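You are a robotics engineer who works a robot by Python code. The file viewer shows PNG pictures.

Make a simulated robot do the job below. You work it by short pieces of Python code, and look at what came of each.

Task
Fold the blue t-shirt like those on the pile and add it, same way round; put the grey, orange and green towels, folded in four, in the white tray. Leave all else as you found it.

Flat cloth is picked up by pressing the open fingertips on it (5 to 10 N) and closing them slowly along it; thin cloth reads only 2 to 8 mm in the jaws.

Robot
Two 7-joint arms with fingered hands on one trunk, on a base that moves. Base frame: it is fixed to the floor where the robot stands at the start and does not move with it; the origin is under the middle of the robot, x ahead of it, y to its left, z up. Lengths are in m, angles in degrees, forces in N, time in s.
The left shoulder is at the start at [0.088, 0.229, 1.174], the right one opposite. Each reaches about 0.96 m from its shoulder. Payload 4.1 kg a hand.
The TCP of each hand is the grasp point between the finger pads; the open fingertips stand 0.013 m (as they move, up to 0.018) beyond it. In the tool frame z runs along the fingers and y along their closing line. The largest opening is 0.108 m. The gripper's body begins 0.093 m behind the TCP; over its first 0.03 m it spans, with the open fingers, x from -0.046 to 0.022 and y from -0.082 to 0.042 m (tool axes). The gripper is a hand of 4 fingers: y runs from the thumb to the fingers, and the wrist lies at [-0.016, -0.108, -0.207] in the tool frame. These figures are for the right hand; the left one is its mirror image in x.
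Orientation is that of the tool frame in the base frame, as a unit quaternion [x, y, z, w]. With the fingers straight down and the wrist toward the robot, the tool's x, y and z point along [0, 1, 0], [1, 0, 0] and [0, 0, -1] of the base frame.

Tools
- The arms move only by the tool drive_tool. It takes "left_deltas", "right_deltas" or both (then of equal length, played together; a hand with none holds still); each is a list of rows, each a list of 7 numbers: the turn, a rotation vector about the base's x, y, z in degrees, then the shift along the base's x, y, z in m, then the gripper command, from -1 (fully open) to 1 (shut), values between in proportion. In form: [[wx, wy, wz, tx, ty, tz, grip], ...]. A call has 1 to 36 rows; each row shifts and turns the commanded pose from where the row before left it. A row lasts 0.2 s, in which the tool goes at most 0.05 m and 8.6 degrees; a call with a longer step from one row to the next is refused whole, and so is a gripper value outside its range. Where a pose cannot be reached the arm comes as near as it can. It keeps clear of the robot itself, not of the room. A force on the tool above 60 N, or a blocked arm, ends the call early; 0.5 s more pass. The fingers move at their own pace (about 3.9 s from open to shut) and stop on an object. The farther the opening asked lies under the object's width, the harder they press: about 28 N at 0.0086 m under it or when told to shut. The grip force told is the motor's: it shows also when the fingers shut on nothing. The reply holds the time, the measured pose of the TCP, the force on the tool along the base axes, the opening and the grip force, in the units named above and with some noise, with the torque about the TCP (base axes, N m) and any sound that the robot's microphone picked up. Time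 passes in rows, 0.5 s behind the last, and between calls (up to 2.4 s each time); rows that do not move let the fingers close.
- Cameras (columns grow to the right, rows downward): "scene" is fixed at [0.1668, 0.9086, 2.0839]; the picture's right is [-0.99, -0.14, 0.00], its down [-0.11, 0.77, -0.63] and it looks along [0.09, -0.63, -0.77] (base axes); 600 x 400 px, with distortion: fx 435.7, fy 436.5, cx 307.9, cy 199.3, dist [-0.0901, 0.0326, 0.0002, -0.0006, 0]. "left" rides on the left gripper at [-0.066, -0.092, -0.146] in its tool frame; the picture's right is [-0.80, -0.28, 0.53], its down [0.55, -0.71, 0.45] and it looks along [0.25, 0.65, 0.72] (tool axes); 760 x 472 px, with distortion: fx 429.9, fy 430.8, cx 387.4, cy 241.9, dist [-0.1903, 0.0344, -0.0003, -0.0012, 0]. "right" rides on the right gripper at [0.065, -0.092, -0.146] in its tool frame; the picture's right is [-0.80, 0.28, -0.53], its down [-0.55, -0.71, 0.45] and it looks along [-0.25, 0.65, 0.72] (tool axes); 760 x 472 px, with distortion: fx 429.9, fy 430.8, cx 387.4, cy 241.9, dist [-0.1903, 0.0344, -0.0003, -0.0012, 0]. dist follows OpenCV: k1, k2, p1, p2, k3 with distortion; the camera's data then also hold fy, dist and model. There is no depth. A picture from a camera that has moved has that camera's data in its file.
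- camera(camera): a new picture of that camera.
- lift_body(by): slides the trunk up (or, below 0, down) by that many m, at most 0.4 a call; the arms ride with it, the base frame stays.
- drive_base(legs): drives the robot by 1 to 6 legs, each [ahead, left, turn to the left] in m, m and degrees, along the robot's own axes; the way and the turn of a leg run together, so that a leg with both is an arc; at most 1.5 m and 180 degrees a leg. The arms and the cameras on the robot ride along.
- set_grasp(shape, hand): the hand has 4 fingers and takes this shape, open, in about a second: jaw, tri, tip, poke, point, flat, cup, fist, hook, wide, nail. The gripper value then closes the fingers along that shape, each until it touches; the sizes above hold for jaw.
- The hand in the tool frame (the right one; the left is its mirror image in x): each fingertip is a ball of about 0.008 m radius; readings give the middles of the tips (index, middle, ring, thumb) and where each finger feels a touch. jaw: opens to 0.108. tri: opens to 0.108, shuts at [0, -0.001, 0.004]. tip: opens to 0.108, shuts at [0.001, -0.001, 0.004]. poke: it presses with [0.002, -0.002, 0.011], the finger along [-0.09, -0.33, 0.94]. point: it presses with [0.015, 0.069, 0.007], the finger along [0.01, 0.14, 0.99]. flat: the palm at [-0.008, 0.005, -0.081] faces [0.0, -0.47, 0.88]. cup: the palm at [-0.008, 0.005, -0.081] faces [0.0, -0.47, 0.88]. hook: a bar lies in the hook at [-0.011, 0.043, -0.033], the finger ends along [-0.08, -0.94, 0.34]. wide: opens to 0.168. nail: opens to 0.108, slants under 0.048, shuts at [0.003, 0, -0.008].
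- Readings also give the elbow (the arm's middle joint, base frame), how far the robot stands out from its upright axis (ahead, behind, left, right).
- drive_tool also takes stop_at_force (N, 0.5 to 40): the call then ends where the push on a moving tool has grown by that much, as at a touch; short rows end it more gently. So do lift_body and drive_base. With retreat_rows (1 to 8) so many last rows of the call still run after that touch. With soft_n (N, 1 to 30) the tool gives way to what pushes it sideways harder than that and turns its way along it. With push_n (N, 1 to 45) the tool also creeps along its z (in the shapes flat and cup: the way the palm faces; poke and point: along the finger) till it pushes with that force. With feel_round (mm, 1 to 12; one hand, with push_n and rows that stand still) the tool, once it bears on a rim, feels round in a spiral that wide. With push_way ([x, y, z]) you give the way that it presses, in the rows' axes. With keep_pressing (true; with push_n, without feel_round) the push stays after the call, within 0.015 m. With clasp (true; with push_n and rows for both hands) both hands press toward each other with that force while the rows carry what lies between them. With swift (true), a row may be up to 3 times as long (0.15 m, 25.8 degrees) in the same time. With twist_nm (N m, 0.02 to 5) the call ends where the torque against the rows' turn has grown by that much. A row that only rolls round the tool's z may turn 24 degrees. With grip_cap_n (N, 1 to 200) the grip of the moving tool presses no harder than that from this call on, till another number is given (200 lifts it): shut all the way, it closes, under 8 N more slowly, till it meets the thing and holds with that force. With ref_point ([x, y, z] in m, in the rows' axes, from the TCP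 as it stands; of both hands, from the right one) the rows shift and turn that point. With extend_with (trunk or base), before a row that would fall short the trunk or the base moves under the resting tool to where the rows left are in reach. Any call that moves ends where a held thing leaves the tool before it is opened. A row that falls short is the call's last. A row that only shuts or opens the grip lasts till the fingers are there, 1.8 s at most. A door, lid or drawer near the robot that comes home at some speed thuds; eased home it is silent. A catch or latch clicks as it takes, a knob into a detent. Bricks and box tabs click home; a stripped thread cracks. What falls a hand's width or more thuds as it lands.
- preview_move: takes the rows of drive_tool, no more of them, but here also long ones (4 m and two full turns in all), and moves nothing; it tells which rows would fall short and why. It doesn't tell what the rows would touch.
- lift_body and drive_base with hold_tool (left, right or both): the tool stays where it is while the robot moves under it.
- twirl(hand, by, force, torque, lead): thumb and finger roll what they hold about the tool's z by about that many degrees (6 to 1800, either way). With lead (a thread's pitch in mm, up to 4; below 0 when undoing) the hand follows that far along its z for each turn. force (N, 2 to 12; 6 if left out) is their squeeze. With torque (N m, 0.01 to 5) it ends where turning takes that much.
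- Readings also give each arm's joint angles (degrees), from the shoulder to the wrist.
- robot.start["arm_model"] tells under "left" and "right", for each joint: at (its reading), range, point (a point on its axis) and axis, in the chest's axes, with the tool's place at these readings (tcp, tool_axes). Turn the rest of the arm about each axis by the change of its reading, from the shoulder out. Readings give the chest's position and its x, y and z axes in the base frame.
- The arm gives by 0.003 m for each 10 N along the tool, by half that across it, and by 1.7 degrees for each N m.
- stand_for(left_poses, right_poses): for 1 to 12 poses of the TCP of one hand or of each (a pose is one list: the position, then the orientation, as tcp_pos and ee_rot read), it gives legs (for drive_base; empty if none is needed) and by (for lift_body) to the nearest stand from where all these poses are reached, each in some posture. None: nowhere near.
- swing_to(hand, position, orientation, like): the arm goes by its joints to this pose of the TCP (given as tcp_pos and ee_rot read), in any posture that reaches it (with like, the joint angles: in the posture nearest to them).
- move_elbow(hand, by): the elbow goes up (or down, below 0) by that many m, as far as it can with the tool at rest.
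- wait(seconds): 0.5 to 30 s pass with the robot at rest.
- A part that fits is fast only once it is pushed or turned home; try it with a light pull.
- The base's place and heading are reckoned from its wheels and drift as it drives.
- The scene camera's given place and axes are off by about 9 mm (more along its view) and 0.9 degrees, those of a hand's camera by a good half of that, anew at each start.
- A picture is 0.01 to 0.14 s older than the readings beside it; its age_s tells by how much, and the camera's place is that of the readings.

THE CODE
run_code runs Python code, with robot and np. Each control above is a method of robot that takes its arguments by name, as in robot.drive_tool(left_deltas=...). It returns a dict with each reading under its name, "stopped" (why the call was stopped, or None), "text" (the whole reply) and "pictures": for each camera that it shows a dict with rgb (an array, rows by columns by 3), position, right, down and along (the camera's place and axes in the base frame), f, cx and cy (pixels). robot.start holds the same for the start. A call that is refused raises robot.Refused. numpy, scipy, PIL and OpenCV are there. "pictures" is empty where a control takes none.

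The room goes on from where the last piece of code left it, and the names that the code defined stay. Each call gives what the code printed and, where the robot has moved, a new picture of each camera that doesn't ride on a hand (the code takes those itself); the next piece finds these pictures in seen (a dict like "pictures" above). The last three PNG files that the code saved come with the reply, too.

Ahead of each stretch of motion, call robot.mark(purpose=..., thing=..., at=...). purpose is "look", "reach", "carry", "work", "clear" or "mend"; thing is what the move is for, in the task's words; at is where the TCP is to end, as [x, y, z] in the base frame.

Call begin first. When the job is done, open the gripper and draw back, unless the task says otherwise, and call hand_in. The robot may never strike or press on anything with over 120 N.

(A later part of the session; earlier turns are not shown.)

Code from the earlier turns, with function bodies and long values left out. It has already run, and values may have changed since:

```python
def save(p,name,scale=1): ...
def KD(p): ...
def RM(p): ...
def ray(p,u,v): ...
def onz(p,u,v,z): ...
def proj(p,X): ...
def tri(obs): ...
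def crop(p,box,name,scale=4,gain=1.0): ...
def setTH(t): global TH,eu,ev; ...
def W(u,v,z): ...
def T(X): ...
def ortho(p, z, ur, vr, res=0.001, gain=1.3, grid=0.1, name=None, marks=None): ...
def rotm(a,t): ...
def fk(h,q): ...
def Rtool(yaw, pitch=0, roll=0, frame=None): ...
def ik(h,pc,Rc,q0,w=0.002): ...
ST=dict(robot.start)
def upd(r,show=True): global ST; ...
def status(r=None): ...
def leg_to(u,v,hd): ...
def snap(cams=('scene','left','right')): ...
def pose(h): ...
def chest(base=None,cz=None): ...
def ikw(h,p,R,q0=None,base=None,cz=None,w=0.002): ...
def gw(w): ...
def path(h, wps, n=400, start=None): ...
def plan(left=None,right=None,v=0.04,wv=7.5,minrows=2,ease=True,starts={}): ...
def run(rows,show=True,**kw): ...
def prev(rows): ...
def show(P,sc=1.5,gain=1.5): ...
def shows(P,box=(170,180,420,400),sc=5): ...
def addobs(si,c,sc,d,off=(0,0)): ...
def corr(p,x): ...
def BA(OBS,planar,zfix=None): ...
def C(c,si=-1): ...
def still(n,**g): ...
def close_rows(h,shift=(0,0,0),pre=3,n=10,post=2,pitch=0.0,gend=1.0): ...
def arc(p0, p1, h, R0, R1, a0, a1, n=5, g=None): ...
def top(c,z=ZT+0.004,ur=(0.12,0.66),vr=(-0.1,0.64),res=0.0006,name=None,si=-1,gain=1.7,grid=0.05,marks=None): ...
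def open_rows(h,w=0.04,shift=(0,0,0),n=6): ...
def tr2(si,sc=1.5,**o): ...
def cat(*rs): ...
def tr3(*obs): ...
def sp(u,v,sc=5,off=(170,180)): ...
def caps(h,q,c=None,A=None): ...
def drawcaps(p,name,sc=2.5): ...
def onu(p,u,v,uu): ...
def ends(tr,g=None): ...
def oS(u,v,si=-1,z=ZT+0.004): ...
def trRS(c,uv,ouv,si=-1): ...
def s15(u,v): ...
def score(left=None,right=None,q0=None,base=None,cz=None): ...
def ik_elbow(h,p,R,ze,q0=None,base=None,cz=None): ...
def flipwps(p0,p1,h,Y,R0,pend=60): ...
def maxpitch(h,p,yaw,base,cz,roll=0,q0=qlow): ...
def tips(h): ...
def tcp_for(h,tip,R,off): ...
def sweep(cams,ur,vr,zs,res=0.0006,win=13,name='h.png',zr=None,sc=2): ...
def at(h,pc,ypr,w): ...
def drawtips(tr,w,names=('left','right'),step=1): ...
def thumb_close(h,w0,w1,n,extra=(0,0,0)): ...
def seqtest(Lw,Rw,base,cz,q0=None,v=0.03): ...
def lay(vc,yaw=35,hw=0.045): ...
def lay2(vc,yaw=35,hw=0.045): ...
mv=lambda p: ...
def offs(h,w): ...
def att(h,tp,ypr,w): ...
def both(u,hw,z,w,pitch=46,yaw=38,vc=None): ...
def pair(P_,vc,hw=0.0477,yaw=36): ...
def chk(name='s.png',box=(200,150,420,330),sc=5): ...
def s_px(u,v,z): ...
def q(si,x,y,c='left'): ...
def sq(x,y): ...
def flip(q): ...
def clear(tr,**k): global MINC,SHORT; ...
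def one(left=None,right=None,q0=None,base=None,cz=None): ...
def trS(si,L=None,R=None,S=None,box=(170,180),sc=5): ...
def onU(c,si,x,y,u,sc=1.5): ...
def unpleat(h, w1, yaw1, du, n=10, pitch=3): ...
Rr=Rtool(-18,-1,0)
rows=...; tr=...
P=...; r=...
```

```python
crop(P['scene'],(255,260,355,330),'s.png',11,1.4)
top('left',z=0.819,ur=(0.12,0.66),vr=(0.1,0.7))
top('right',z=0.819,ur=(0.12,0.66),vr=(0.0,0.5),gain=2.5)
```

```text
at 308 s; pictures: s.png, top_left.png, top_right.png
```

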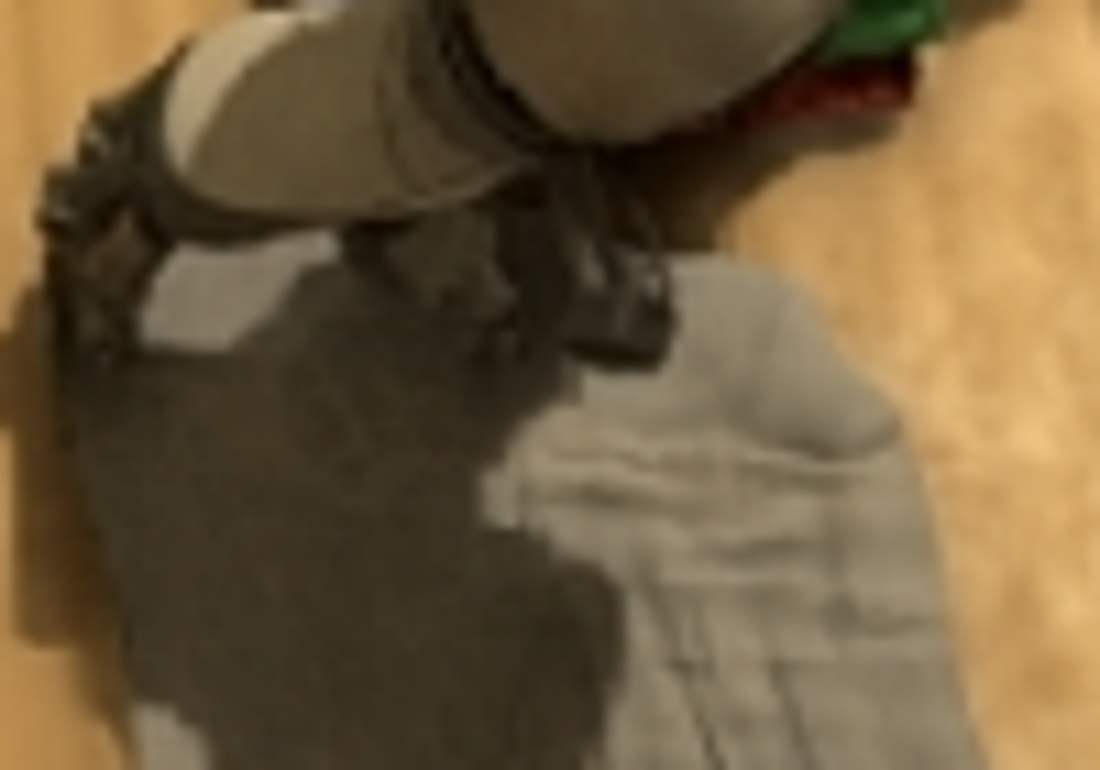

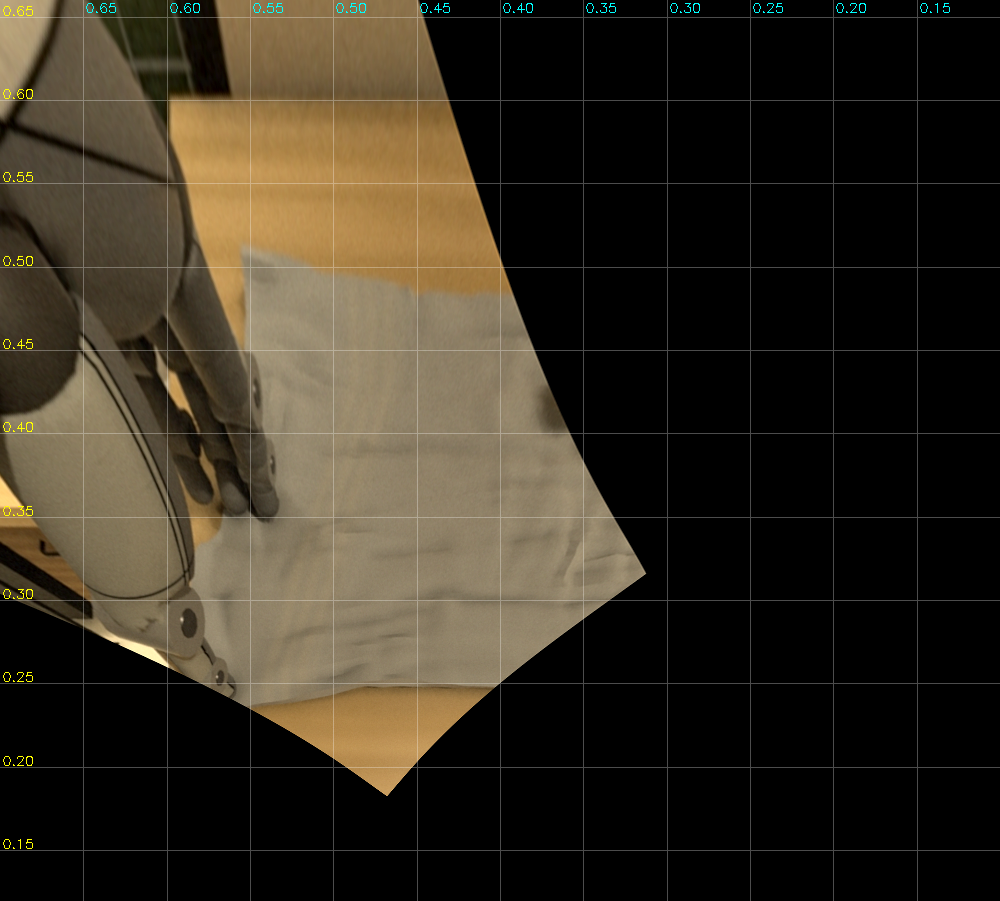

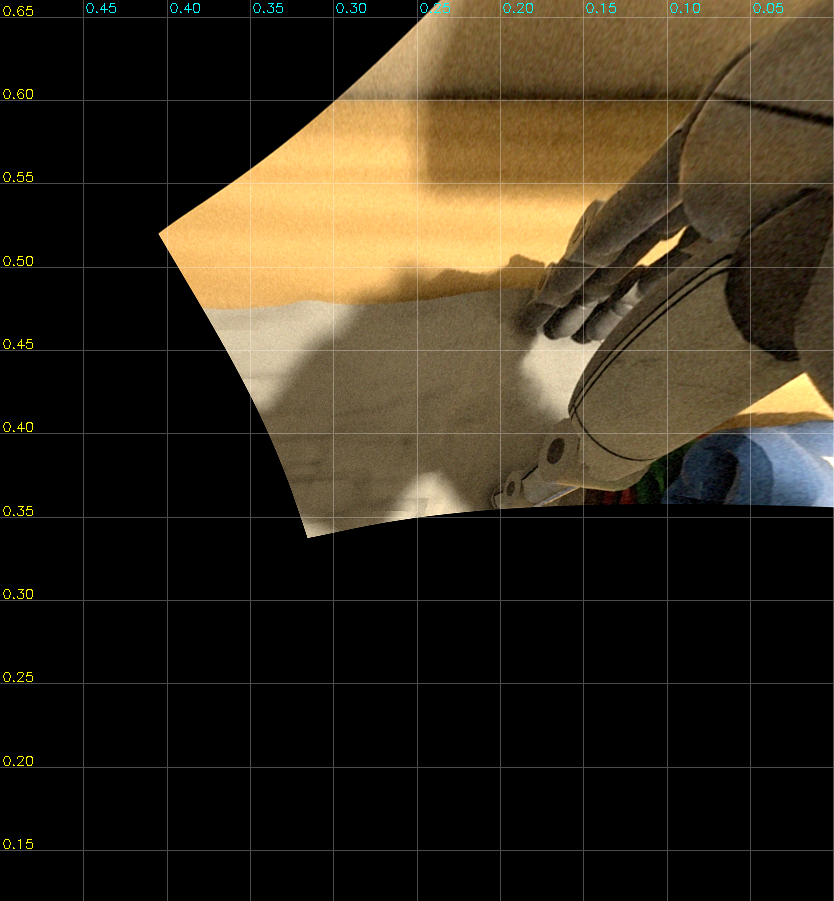

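```python
robot.mark(purpose='reach',thing='grey towel',at=list(W(0.366,0.208,0.85)))
g=gw(0.062)
rows,tr=plan(left=[((0.302,0.549,0.856),None,None),((0.34,0.53,0.866),Rtool(-3,1.5,0),gw(0.072)),((0.37,0.513,0.852),Rtool(0,1.5,0),g)],
             right=[((0.412,0.192,0.858),None,None),((0.39,0.2,0.868),Rtool(-8,1,0),gw(0.072)),((0.366,0.208,0.852),Rtool(0,1.5,0),g)],v=0.02,wv=4)
clear(tr);r=prev(rows)
if MINC>0.012 and 'every row' in r['text']:
    r=run(rows);P=snap();top('scene',z=0.819,ur=(0.12,0.66),vr=(0.0,0.64));top('left',z=0.819,ur=(0.12,0.66),vr=(0.1,0.7));top('right',z=0.819,ur=(0.12,0.66),vr=(0.0,0.5),gain=2.2)
```

```text
n 9 short {} {('right', 'shelf'): ((0.031), 'wrist', 3), ('right', 'pile'): ((0.016), 'palm', 0), ('right', 'towels'): ((0.05), 'wrist', 3)} {'left': array([  60.,   38.,  -50.,   92., -142.,   80., -123.]), 'right': array([  51.,   54.,  -44.,   96., -135.,   72., -133.])}
8 rows; every row is in reach
left fingertips at the last pose, as now bent (base frame): [[0.251, 0.61, 0.847], [0.245, 0.627, 0.847], [0.24, 0.644, 0.85], [0.144, 0.59, 0.844]]
right fingertips at the last pose, as now bent (base frame): [[0.334, 0.333, 0.848], [0.341, 0.316, 0.849], [0.346, 0.298, 0.852], [0.237, 0.287, 0.847]]
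t=310.3 stopped=None
 L uvz=[0.3691 0.5126 0.849 ] w=0.0630 gf=3.1 F=[-0.7  1.2 -0.1] q=[  60   38  -50   93 -142   81 -122] elb=[0.1  0.82 1.03]
 R uvz=[0.3658 0.2078 0.8512] w=0.0628 gf=0.0 F=[1.  0.6 0.8] q=[  52   54  -44   97 -134   72 -132] elb=[ 0.04 -0.06  1.04]
 base uv=[-0.318  0.428] hd=17.7 chest z=1.145
snap 88
at 310 s; pictures: scene, top_scene.png, top_left.png, top_right.png
```

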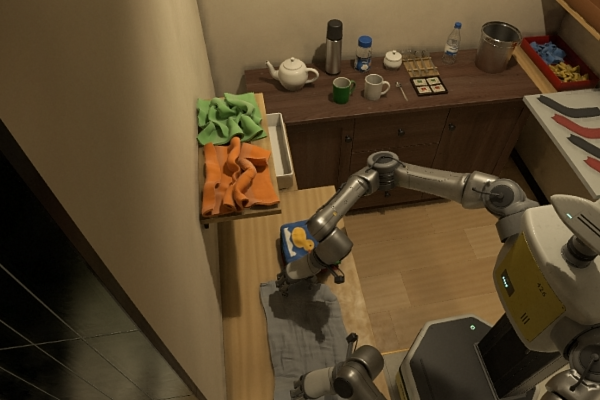

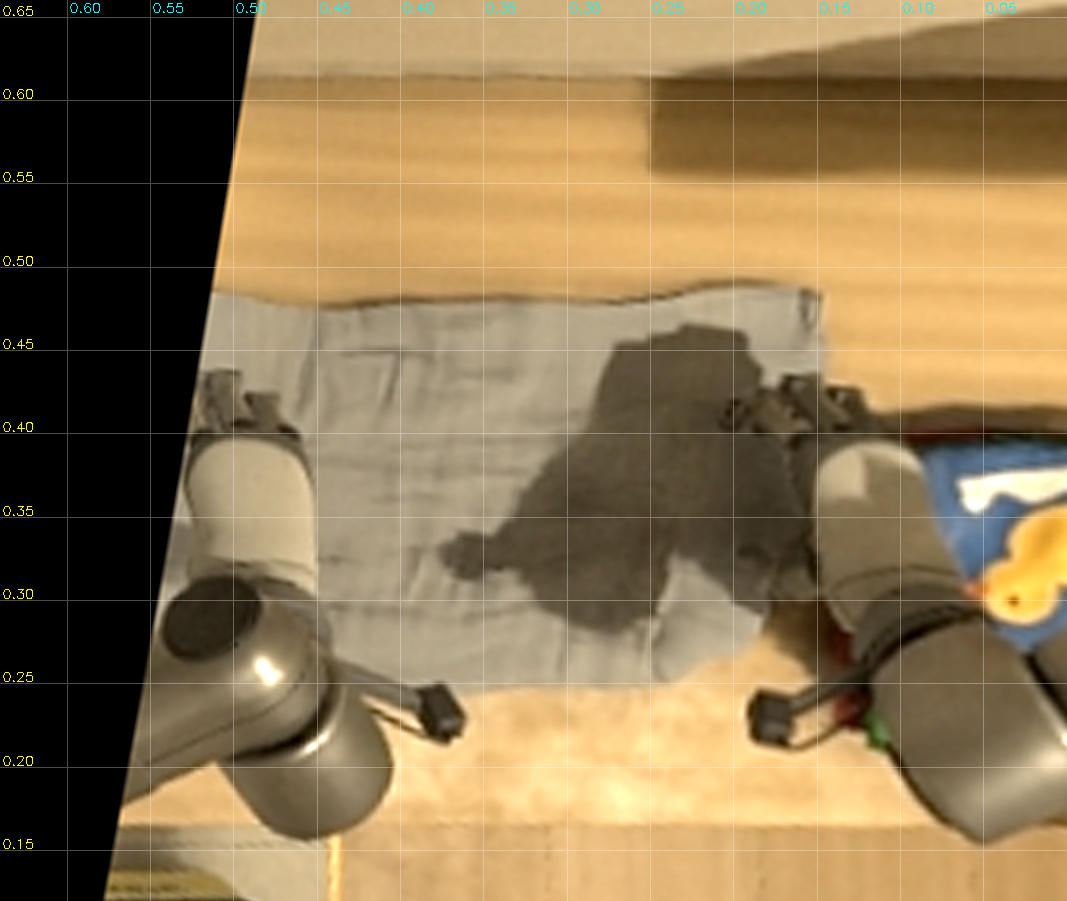

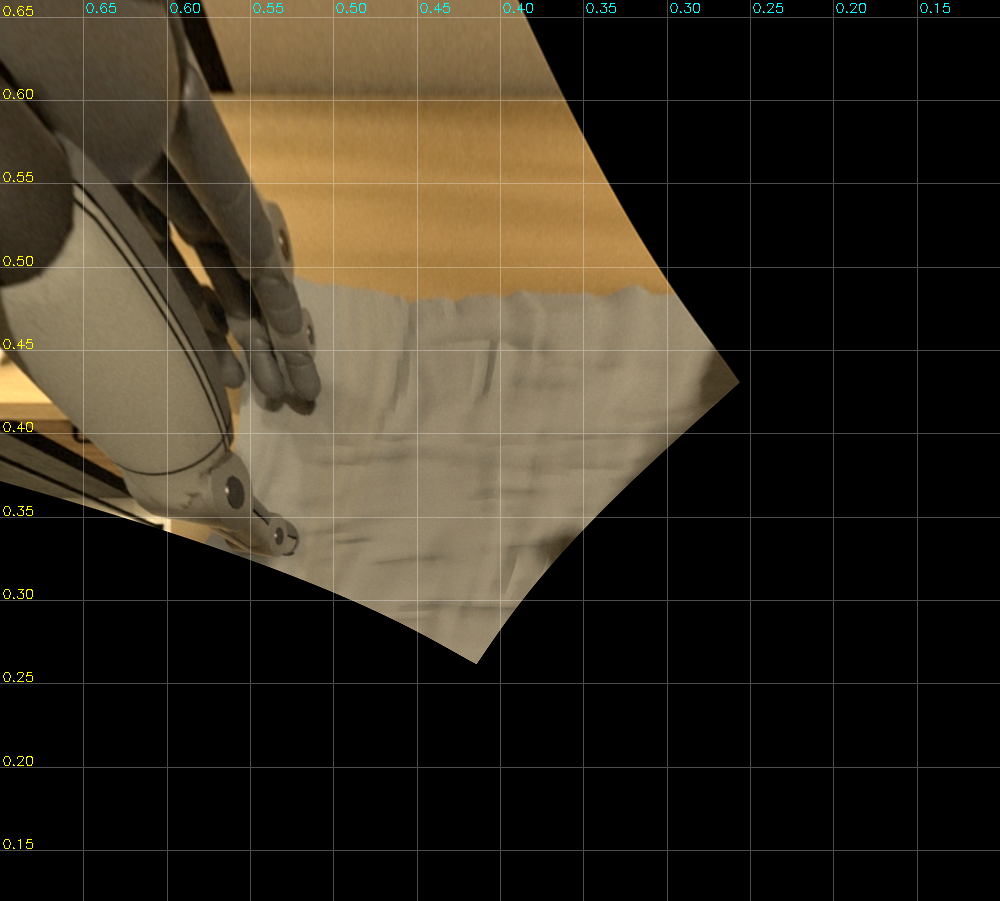

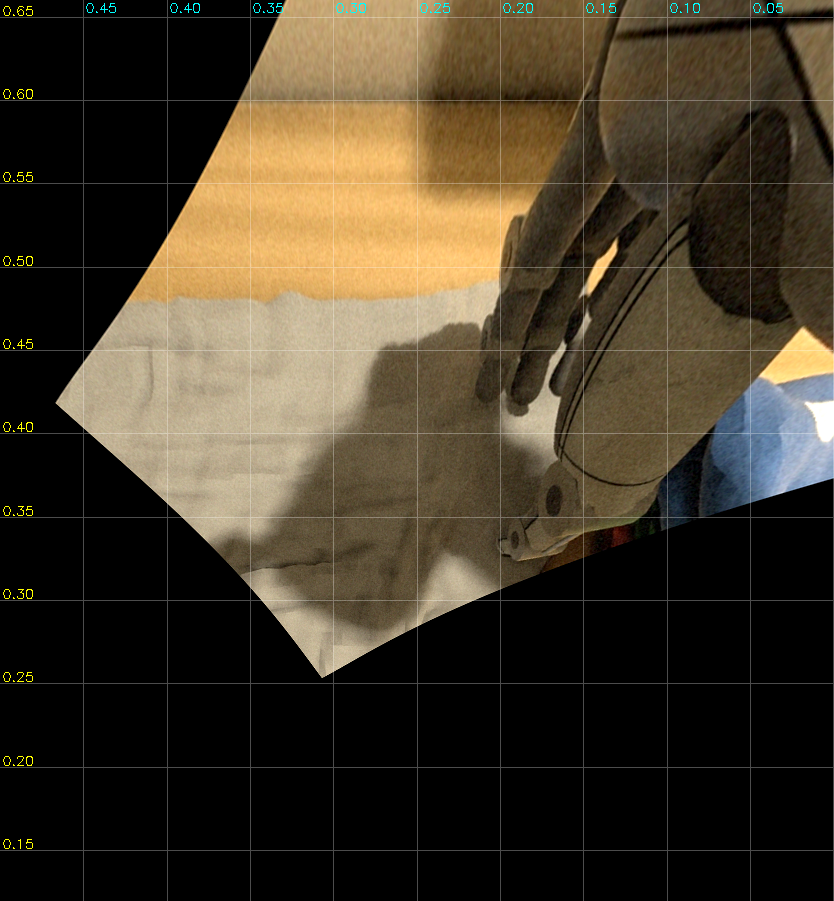

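```python
robot.mark(purpose='reach',thing='grey towel',at=list(W(0.367,0.207,0.83)))
rows,tr=plan(left=[((0.368,0.514,0.835),Rtool(0,1.5,0),None)],right=[((0.367,0.207,0.835),Rtool(0,1.5,0),None)],v=0.01)
r=run(rows,show=False)
rows={'left_deltas':close_rows('left',pre=4,n=12,post=2),'right_deltas':close_rows('right',pre=4,n=12,post=2)}
r=run(rows,push_n=8,grip_cap_n=13)
P=snap();show(P,1.3);top('scene',z=0.819,ur=(0.12,0.66),vr=(0.0,0.64))
```

```text
t=318.9 stopped=None
 L uvz=[0.3695 0.5138 0.8282] w=0.0151 gf=13.2 F=[ 1.  -0.7  7.8] q=[  59   38  -52   92 -144   78 -122] elb=[0.09 0.83 1.02]
 R uvz=[0.3682 0.2074 0.8284] w=0.0149 gf=13.3 F=[ 1.9 -0.8  7.7] q=[  50   53  -46   95 -136   70 -132] elb=[ 0.03 -0.06  1.03]
 base uv=[-0.318  0.428] hd=17.7 chest z=1.145
snap 89
at 319 s; pictures: scene, l.png, r.png, top_scene.png
```

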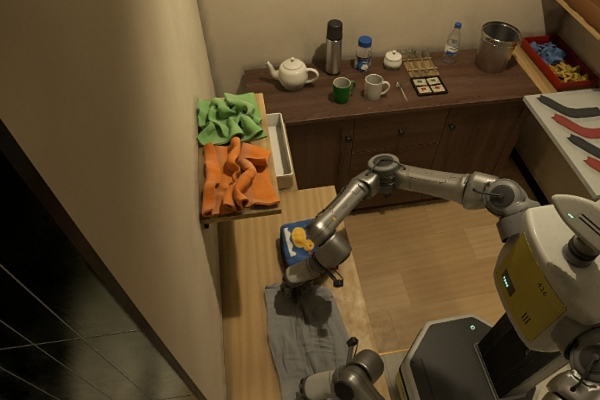

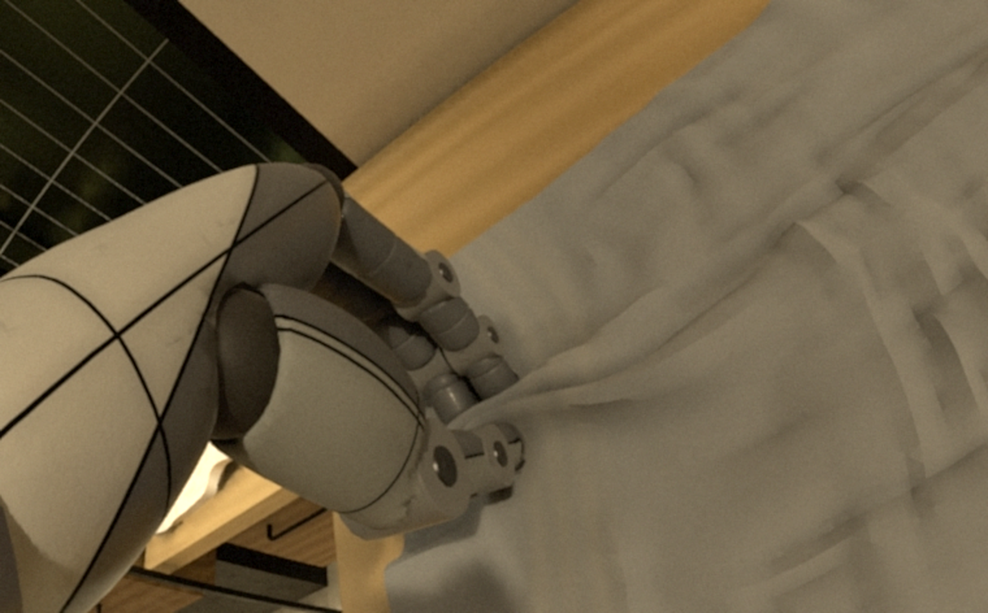

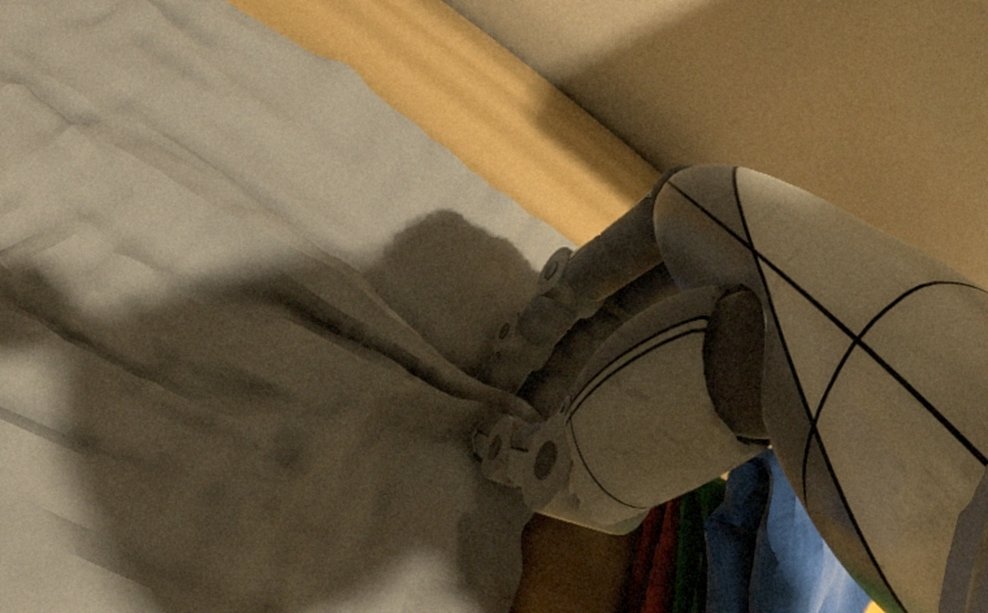

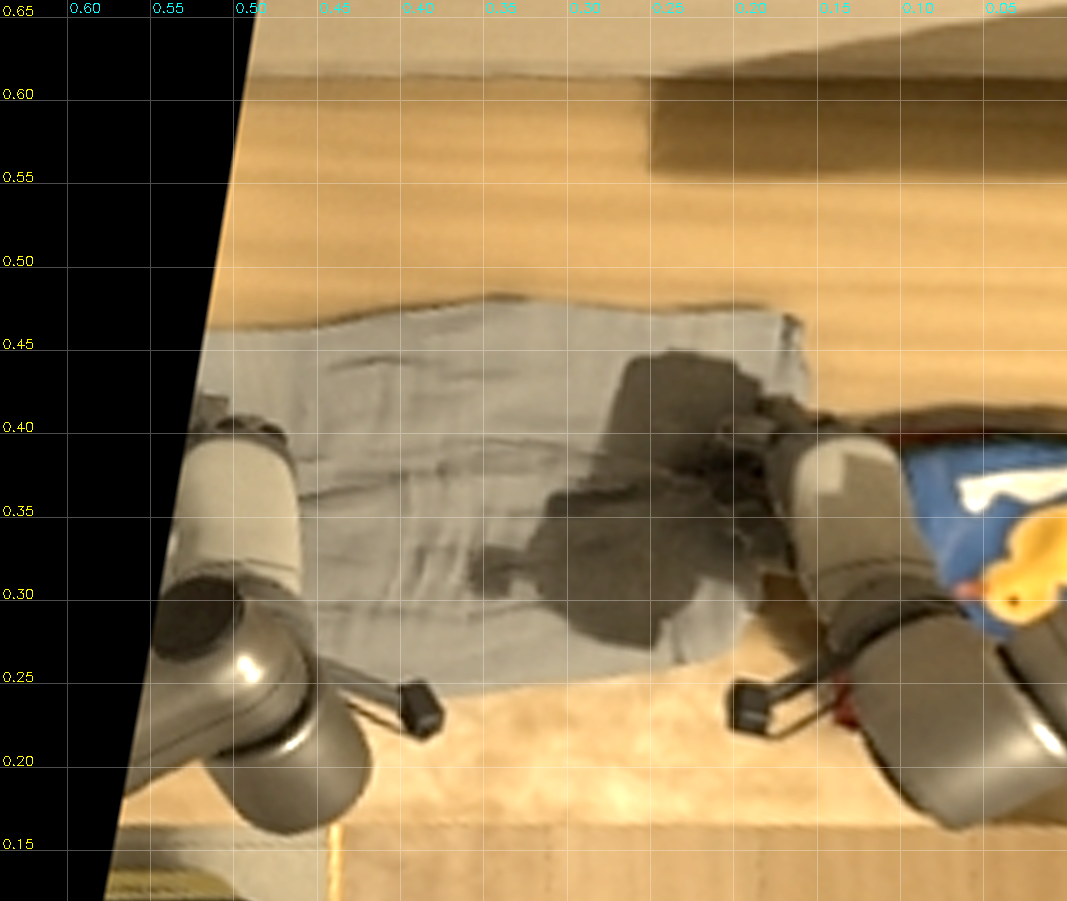

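```python
robot.mark(purpose='work',thing='grey towel',at=list(W(0.375,0.215,0.965)))
rows,tr=plan(left=[((0.369,0.516,0.86),Rtool(0,3,0),None),((0.375,0.528,0.965),Rtool(0,14,0),None)],
             right=[((0.368,0.207,0.86),Rtool(0,3,0),None),((0.375,0.215,0.965),Rtool(0,14,0),None)],v=0.016,wv=4)
clear(tr);r=prev(rows)
if MINC>0.012 and 'every row' in r['text']:
    r=run(rows);P=snap();show(P,1.3);shows(P,box=(200,220,400,400),sc=5)
```

```text
n 12 short {} {('right', 'pile'): ((0.024), 'palm', 0)} {'left': array([  66.,   45.,  -47.,  103., -144.,   84., -120.]), 'right': array([  57.,   58.,  -40.,  105., -138.,   75., -127.])}
11 rows; every row is in reach
left fingertips at the last pose, as now bent (base frame): [[0.213, 0.614, 0.96], [0.207, 0.631, 0.961], [0.199, 0.646, 0.962], [0.191, 0.614, 0.958]]
right fingertips at the last pose, as now bent (base frame): [[0.302, 0.329, 0.96], [0.309, 0.313, 0.96], [0.311, 0.295, 0.963], [0.285, 0.317, 0.957]]
t=321.6 stopped=None
 L uvz=[0.3744 0.5288 0.9604] w=0.0095 gf=13.3 F=[-0.7  0.9 -2.2] q=[  66   45  -48  104 -143   84 -119] elb=[0.1  0.85 1.09]
 R uvz=[0.375  0.2141 0.9596] w=0.0094 gf=13.2 F=[-0.7  0.  -4.8] q=[  57   59  -40  106 -138   74 -127] elb=[ 0.03 -0.08  1.09]
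 base uv=[-0.318  0.428] hd=17.7 chest z=1.146
snap 90
at 322 s; pictures: scene, l.png, r.png, s.png
```

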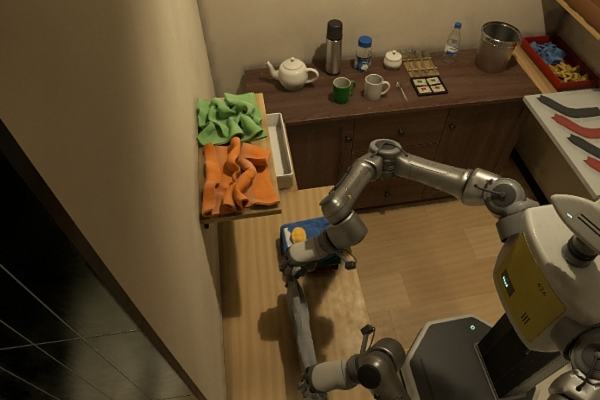

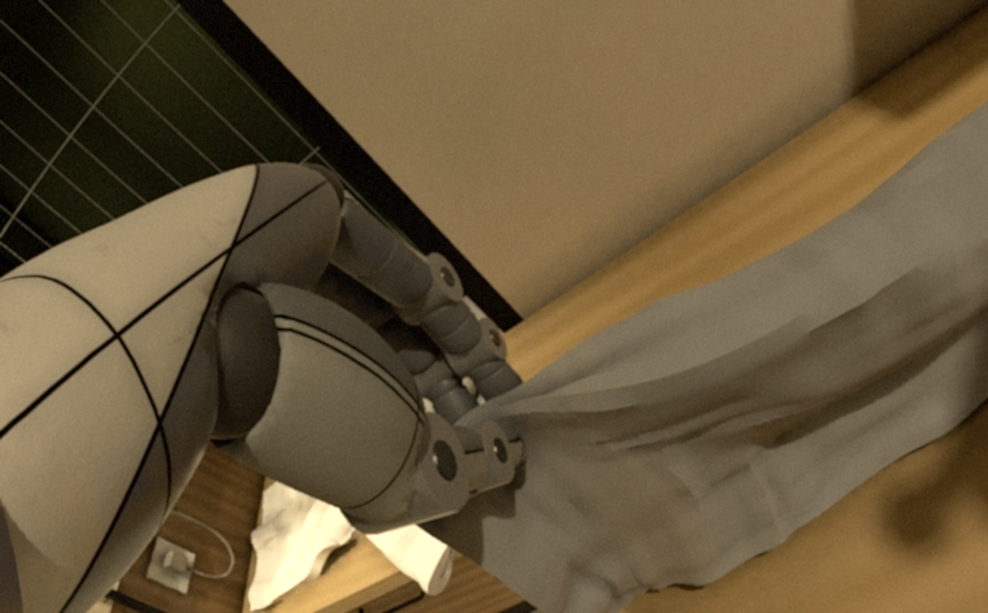

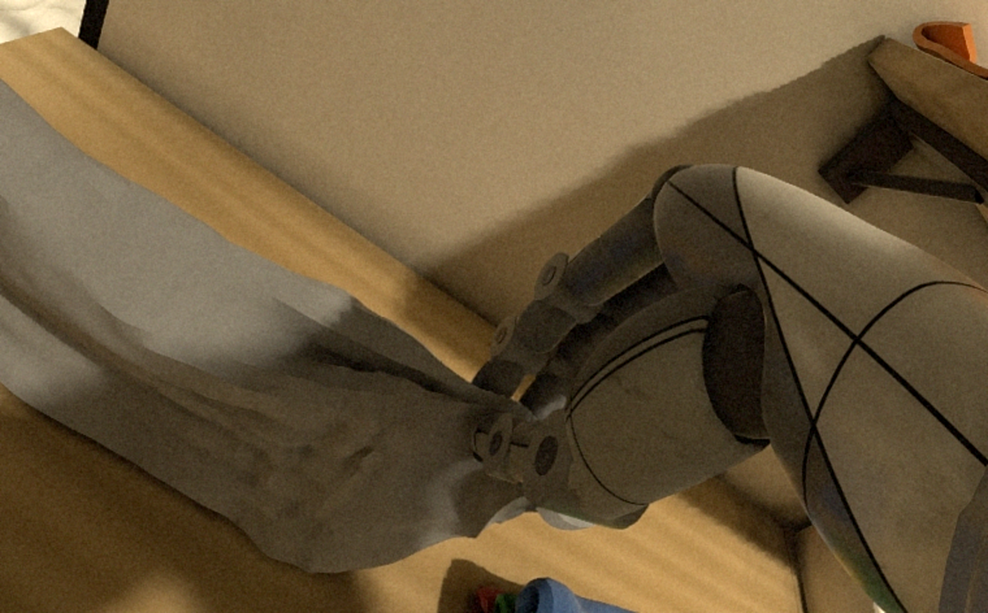

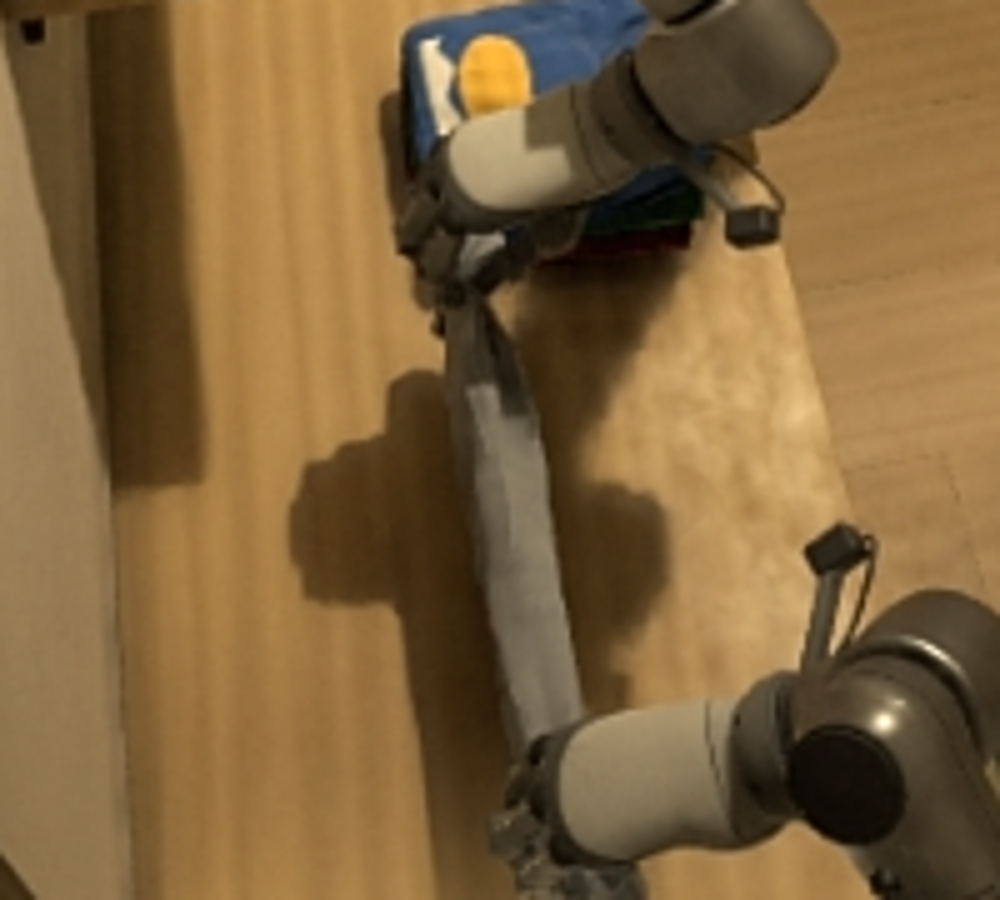

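```python
robot.mark(purpose='work',thing='grey towel',at=list(W(0.24,0.21,0.838)))
PP=[((0.372,0.945),16),((0.345,0.922),20),((0.305,0.895),25),((0.268,0.865),29),((0.24,0.84),30)]
rows,tr=plan(left=[((u,0.537,z),Rtool(0,p,0),None) for (u,z),p in PP],right=[((u,0.211,z),Rtool(0,p,0),None) for (u,z),p in PP],v=0.014,wv=4)
clear(tr);r=prev(rows)
if MINC>0.012 and 'every row' in r['text']:
    r=run(rows);P=snap();show(P,1.3);top('scene',z=0.823,ur=(0.12,0.66),vr=(0.0,0.64))
```

```text
n 17 short {'right': ((0.005), (4.4), 16)} {('right', 'pile'): ((0.021), 'palm', 16)} {'left': array([ 102.,   30., -124.,  129., -163.,   93.,  -35.]), 'right': array([   0.,   19.,    4.,  131., -163.,   64., -171.])}
16 rows; right hand would fall short: row 11, 12, 13, 14, 15 (row 11: joint 5 at its end (1 is at the shoulder); short by 0.012 m and 1.0 degrees; another posture of the arm reaches the last pose; with extend_with the robot looks for a place from which the rows are in reach)
left fingertips at the last pose, as now bent (base frame): [[0.081, 0.58, 0.843], [0.076, 0.598, 0.842], [0.064, 0.612, 0.842], [0.061, 0.581, 0.835]]
right fingertips at the last pose, as now bent (base frame): [[0.174, 0.286, 0.843], [0.18, 0.268, 0.844], [0.179, 0.25, 0.844], [0.16, 0.274, 0.837]]
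at 323 s; pictures: scene
```

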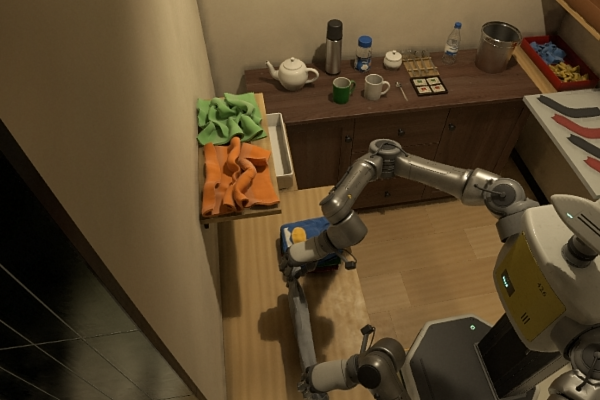

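```python
for pe,ue in((22,0.25),(18,0.25),(15,0.245)):
    PP=[((0.375,0.945),14),((0.35,0.922),14+(pe-14)*0.3),((0.312,0.895),14+(pe-14)*0.6),((0.277,0.865),14+(pe-14)*0.9),((ue,0.84),pe)]
    rows,tr=plan(left=[((u,0.537,z),Rtool(0,p,0),None) for (u,z),p in PP],right=[((u,0.211,z),Rtool(0,p,0),None) for (u,z),p in PP],v=0.014,wv=4)
    clear(tr);r=prev(rows)
    if MINC>0.012 and 'every row' in r['text'] and not SHORT:
        r=run(rows);P=snap();show(P,1.3);top('scene',z=0.823,ur=(0.12,0.66),vr=(0.0,0.64));break
```

```text
n 16 short {} {('right', 'pile'): ((0.032), 'palm', 15)} {'left': array([  78.,   49.,  -90.,  128., -163.,   87.,  -73.]), 'right': array([  34.,   62.,  -41.,  131., -163.,   74., -111.])}
15 rows; every row is in reach
left fingertips at the last pose, as now bent (base frame): [[0.091, 0.583, 0.841], [0.086, 0.601, 0.84], [0.074, 0.615, 0.842], [0.07, 0.584, 0.836]]
right fingertips at the last pose, as now bent (base frame): [[0.183, 0.289, 0.841], [0.19, 0.271, 0.842], [0.188, 0.253, 0.843], [0.168, 0.277, 0.837]]
t=327.4 stopped=None
 L uvz=[0.25   0.536  0.8395] w=0.0092 gf=12.5 F=[-0.7 -2.8 -1.2] q=[  73   49  -85  128 -164   88  -77] elb=[0.1  0.86 1.12]
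 R uvz=[0.2501 0.2109 0.8423] w=0.0083 gf=13.1 F=[ 0.   1.2 -1. ] q=[  35   62  -43  132 -164   75 -110] elb=[-0.05 -0.12  1.01]
 base uv=[-0.318  0.428] hd=17.7 chest z=1.146
snap 91
at 327 s; pictures: scene, l.png, r.png, top_scene.png
```

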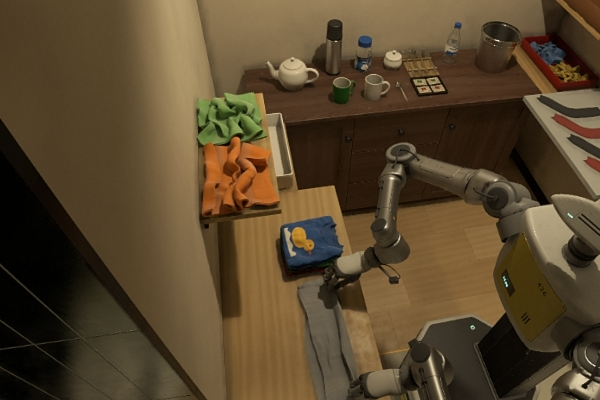

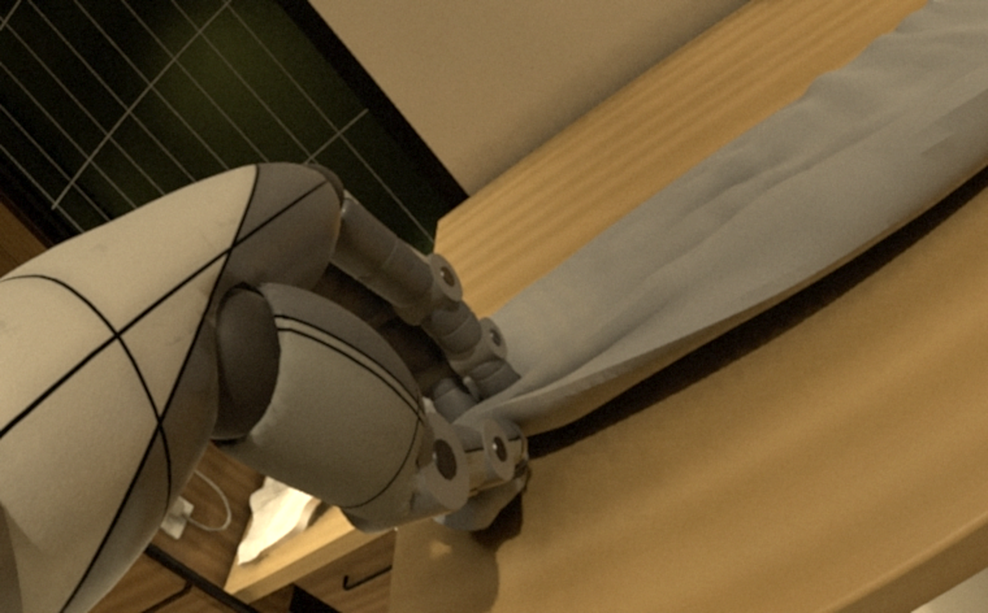

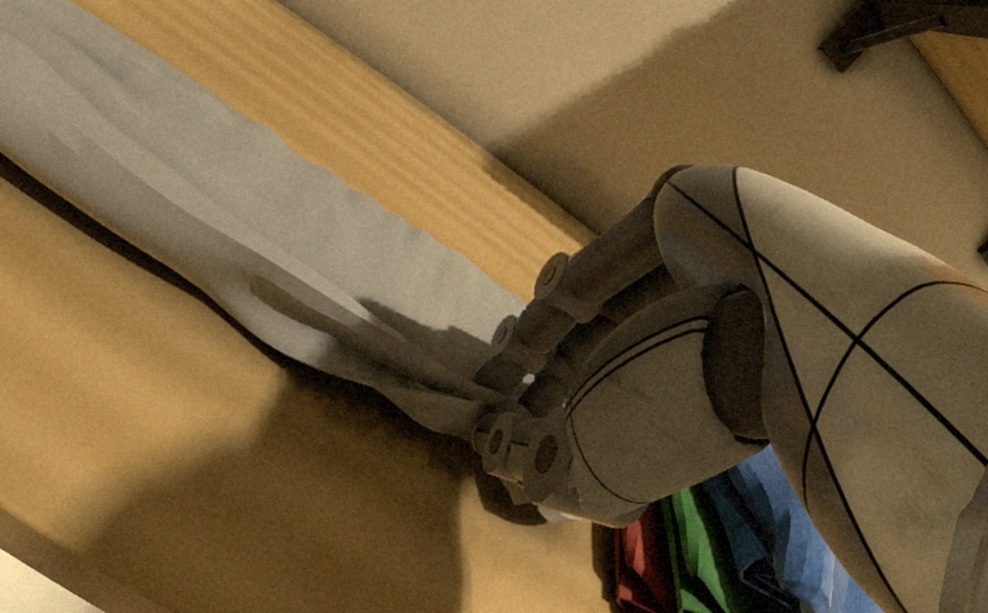

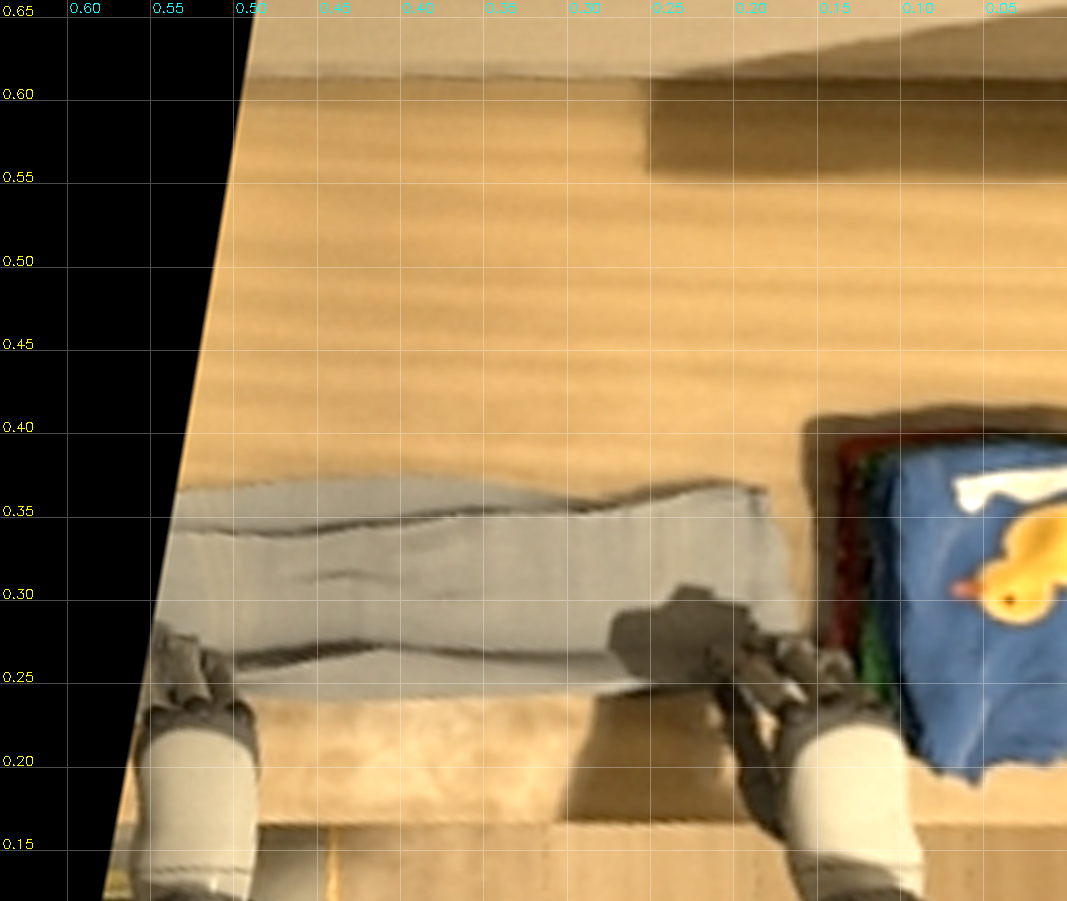

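```python
for yaw,pit in((-90,0),(-90,5),(-80,0)):
    print(yaw,pit,end=' ');one(right=((0.30,0.375,0.835),(yaw,pit,0)),left=((0.22,0.66,0.93),(0,15,0)))
    print('     ',end=' ');one(right=((0.30,0.375,1.08),(yaw,pit,0)),left=((0.22,0.66,0.93),(0,15,0)))
for b in((-0.318,0.428),(-0.30,0.55),(-0.34,0.55),(-0.30,0.62)):
    print(b,end=' ');one(right=((0.30,0.375,0.835),(-90,1,0)),base=(b[0],b[1],17.6))
print(ST.keys())
```

```text
-90 0 n 1 short {} {} {'left': array([  81.,   78.,  -83.,  136., -143.,   69.,  -88.]), 'right': array([  81.,   21.,  -78.,   67., -113.,  114.,  -31.])}
      n 1 short {} {} {'left': array([  81.,   78.,  -83.,  136., -143.,   69.,  -88.]), 'right': array([113.,  29., -96.,  67., -81., 114., -38.])}
-90 5 n 1 short {} {} {'left': array([  81.,   78.,  -83.,  136., -143.,   69.,  -88.]), 'right': array([  85.,   18.,  -85.,   63., -109.,  114.,  -31.])}
      n 1 short {} {} {'left': array([  81.,   78.,  -83.,  136., -143.,   69.,  -88.]), 'right': array([ 116.,   26., -103.,   65.,  -79.,  114.,  -40.])}
-80 0 n 1 short {} {} {'left': array([  81.,   78.,  -83.,  136., -143.,   69.,  -88.]), 'right': array([  80.,   22.,  -75.,   72., -119.,  114.,  -39.])}
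      n 1 short {} {} {'left': array([  81.,   78.,  -83.,  136., -143.,   69.,  -88.]), 'right': array([111.,  31., -90.,  71., -88., 114., -45.])}
(-0.318, 0.428) n 1 short {} {} {'right': array([  75.,   45.,  -80.,   84., -106.,  114.,  -20.])}
(-0.3, 0.55) n 1 short {} {} {'right': array([  66.,   61.,  -73.,   99., -111.,  114.,  -23.])}
(-0.34, 0.55) n 1 short {} {} {'right': array([  65.,   59.,  -71.,   91., -114.,  114.,  -31.])}
(-0.3, 0.62) n 1 short {} {} {'right': array([  57.,   70.,  -64.,  102., -116.,  114.,  -31.])}
dict_keys(['stopped', 'text', 'clock', 'left_tcp_pos', 'left_ee_rot', 'left_wrist_force', 'left_moment', 'left_grip_width', 'left_gripper_force', 'left_shape', 'left_fingertips', 'left_joint angles', 'left_elbow', 'right_tcp_pos', 'right_ee_rot', 'right_wrist_force', 'right_moment', 'right_grip_width', 'right_gripper_force', 'right_shape', 'right_fingertips', 'right_joint angles', 'right_elbow', 'trunk travel left (down, up)', 'robot x, y, heading', 'stands out', 'chest position', 'chest axes', 'pictures', 'arm_model', "left joints allow a turn about the tool's z of", "right joints allow a turn about the tool's z of", 'left_mean force', 'right_mean force', 'stopped in row 8 (left hand)', 'stopped in row 5 (left hand)', 'stopped in row 6 (right hand)', 'stopped in row 4 (left hand)'])
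at 327 s; pictures: none, as the robot has not moved
```

```python
robot.mark(purpose='clear',thing='grey towel',at=list(W(0.26,0.29,0.91)))
r0={'left_deltas':open_rows('left',0.042,(0.006,0,-0.006),6),'right_deltas':open_rows('right',0.042,(-0.004,0,-0.006),6)}
st={h:(pose(h)[0]+np.array(r0[h+'_deltas'])[:,3:6].sum(0),pose(h)[1],gw(0.042)) for h in('left','right')}
r1,tr=plan(left=[((0.252,0.537,0.87),Rtool(0,20,0),gw(0.05)),((0.24,0.60,0.93),Rtool(0,12,0),gw(0.055))],
           right=[((0.243,0.213,0.872),Rtool(-3,19,0),gw(0.05)),((0.265,0.27,0.915),Rtool(-30,10,0),gw(0.07))],v=0.025,wv=6,starts=st)
rows=cat(r0,r1);clear(tr);r=prev(rows)
if MINC>0.012 and 'every row' in r['text']:
    r=run(rows);P=snap();top('scene',z=0.823,ur=(0.12,0.5),vr=(0.05,0.7));top('left',z=0.823,ur=(0.12,0.5),vr=(0.05,0.7));top('right',z=0.823,ur=(0.12,0.5),vr=(0.05,0.7),gain=2)
```

```text
n 9 short {} {('right', 'pile'): ((0.03), 'palm', 0)} {'left': array([  92.,   66.,  -91.,  129., -138.,   71.,  -83.]), 'right': array([  64.,   47.,  -54.,  119., -146.,  114.,  -85.])}
14 rows; right hand would fall short: row 1 (row 1: joint 5 at its end (1 is at the shoulder); short by 0.003 m and 1.0 degrees; another posture of the arm reaches the last pose; with extend_with the robot looks for a place from which the rows are in reach)
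left fingertips at the last pose, as now bent (base frame): [[0.063, 0.642, 0.929], [0.057, 0.659, 0.928], [0.047, 0.673, 0.931], [0.042, 0.641, 0.928]]
right fingertips at the last pose, as now bent (base frame): [[0.186, 0.343, 0.912], [0.182, 0.325, 0.912], [0.171, 0.31, 0.915], [0.165, 0.341, 0.911]]
at 327 s; pictures: scene
```

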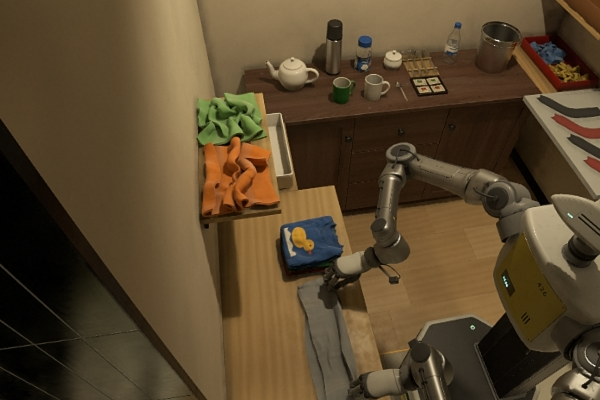

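```python
r0,tr0=plan(left=[((0.256,0.536,0.834),Rtool(0,18,0),gw(0.042))],right=[((0.248,0.211,0.836),Rtool(0,17,0),gw(0.042))],minrows=6,ease=False)
for k in r0:
    for x in r0[k]: x[6]=gw(0.042)
r1,tr=plan(left=[((0.252,0.537,0.87),Rtool(0,16,0),gw(0.05)),((0.24,0.60,0.93),Rtool(0,10,0),gw(0.055))],
           right=[((0.246,0.213,0.872),Rtool(-2,13,0),gw(0.05)),((0.27,0.27,0.915),Rtool(-28,5,0),gw(0.07))],v=0.025,wv=6,starts=ends(tr0,gw(0.042)))
rows=cat(r0,r1);clear(tr);r=prev(rows)
if MINC>0.012 and 'every row' in r['text']:
    r=run(rows);P=snap();top('scene',z=0.823,ur=(0.12,0.5),vr=(0.05,0.7));top('left',z=0.823,ur=(0.12,0.5),vr=(0.05,0.7));top('right',z=0.823,ur=(0.12,0.5),vr=(0.05,0.7),gain=2)
```

```text
n 9 short {} {('right', 'pile'): ((0.03), 'palm', 0)} {'left': array([  83.,   67.,  -79.,  128., -135.,   74.,  -91.]), 'right': array([  58.,   44.,  -44.,  117., -146.,  114.,  -95.])}
14 rows; right hand would fall short: row 1 (row 1: joint 5 at its end (1 is at the shoulder); short by 0.003 m and 0.0 degrees; another posture of the arm reaches the last pose; with extend_with the robot looks for a place from which the rows are in reach)
left fingertips at the last pose, as now bent (base frame): [[0.063, 0.642, 0.929], [0.057, 0.659, 0.928], [0.046, 0.673, 0.931], [0.042, 0.641, 0.928]]
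right fingertips at the last pose, as now bent (base frame): [[0.19, 0.345, 0.911], [0.186, 0.327, 0.911], [0.177, 0.311, 0.914], [0.17, 0.342, 0.912]]
at 327 s; pictures: scene
```

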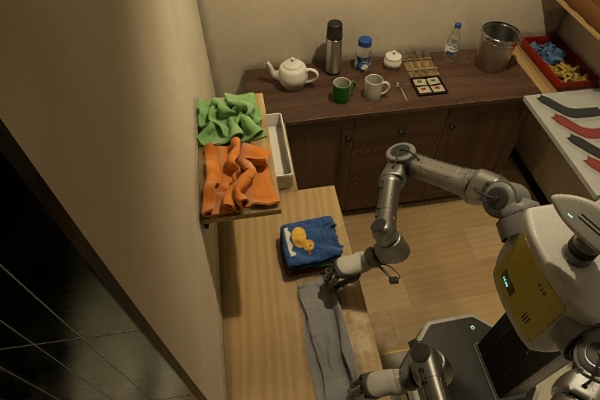

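```python
r=run(rows);P=snap();top('scene',z=0.823,ur=(0.12,0.5),vr=(0.05,0.7));top('left',z=0.823,ur=(0.12,0.5),vr=(0.05,0.7));top('right',z=0.823,ur=(0.12,0.5),vr=(0.05,0.7),gain=2)
```

```text
t=328.1 stopped=None
 L uvz=[0.251  0.5365 0.839 ] w=0.0344 gf=0.0 F=[-1.2 -0.6 -1.4] q=[  74   49  -85  128 -163   88  -78] elb=[0.1  0.86 1.12]
 R uvz=[0.25   0.2101 0.8426] w=0.0326 gf=0.1 F=[ 0.2 -0.4 -1.2] q=[  35   62  -43  132 -164   75 -110] elb=[-0.05 -0.12  1.01]
 base uv=[-0.318  0.428] hd=17.7 chest z=1.146
snap 92
at 328 s; pictures: scene, top_scene.png, top_left.png, top_right.png
```

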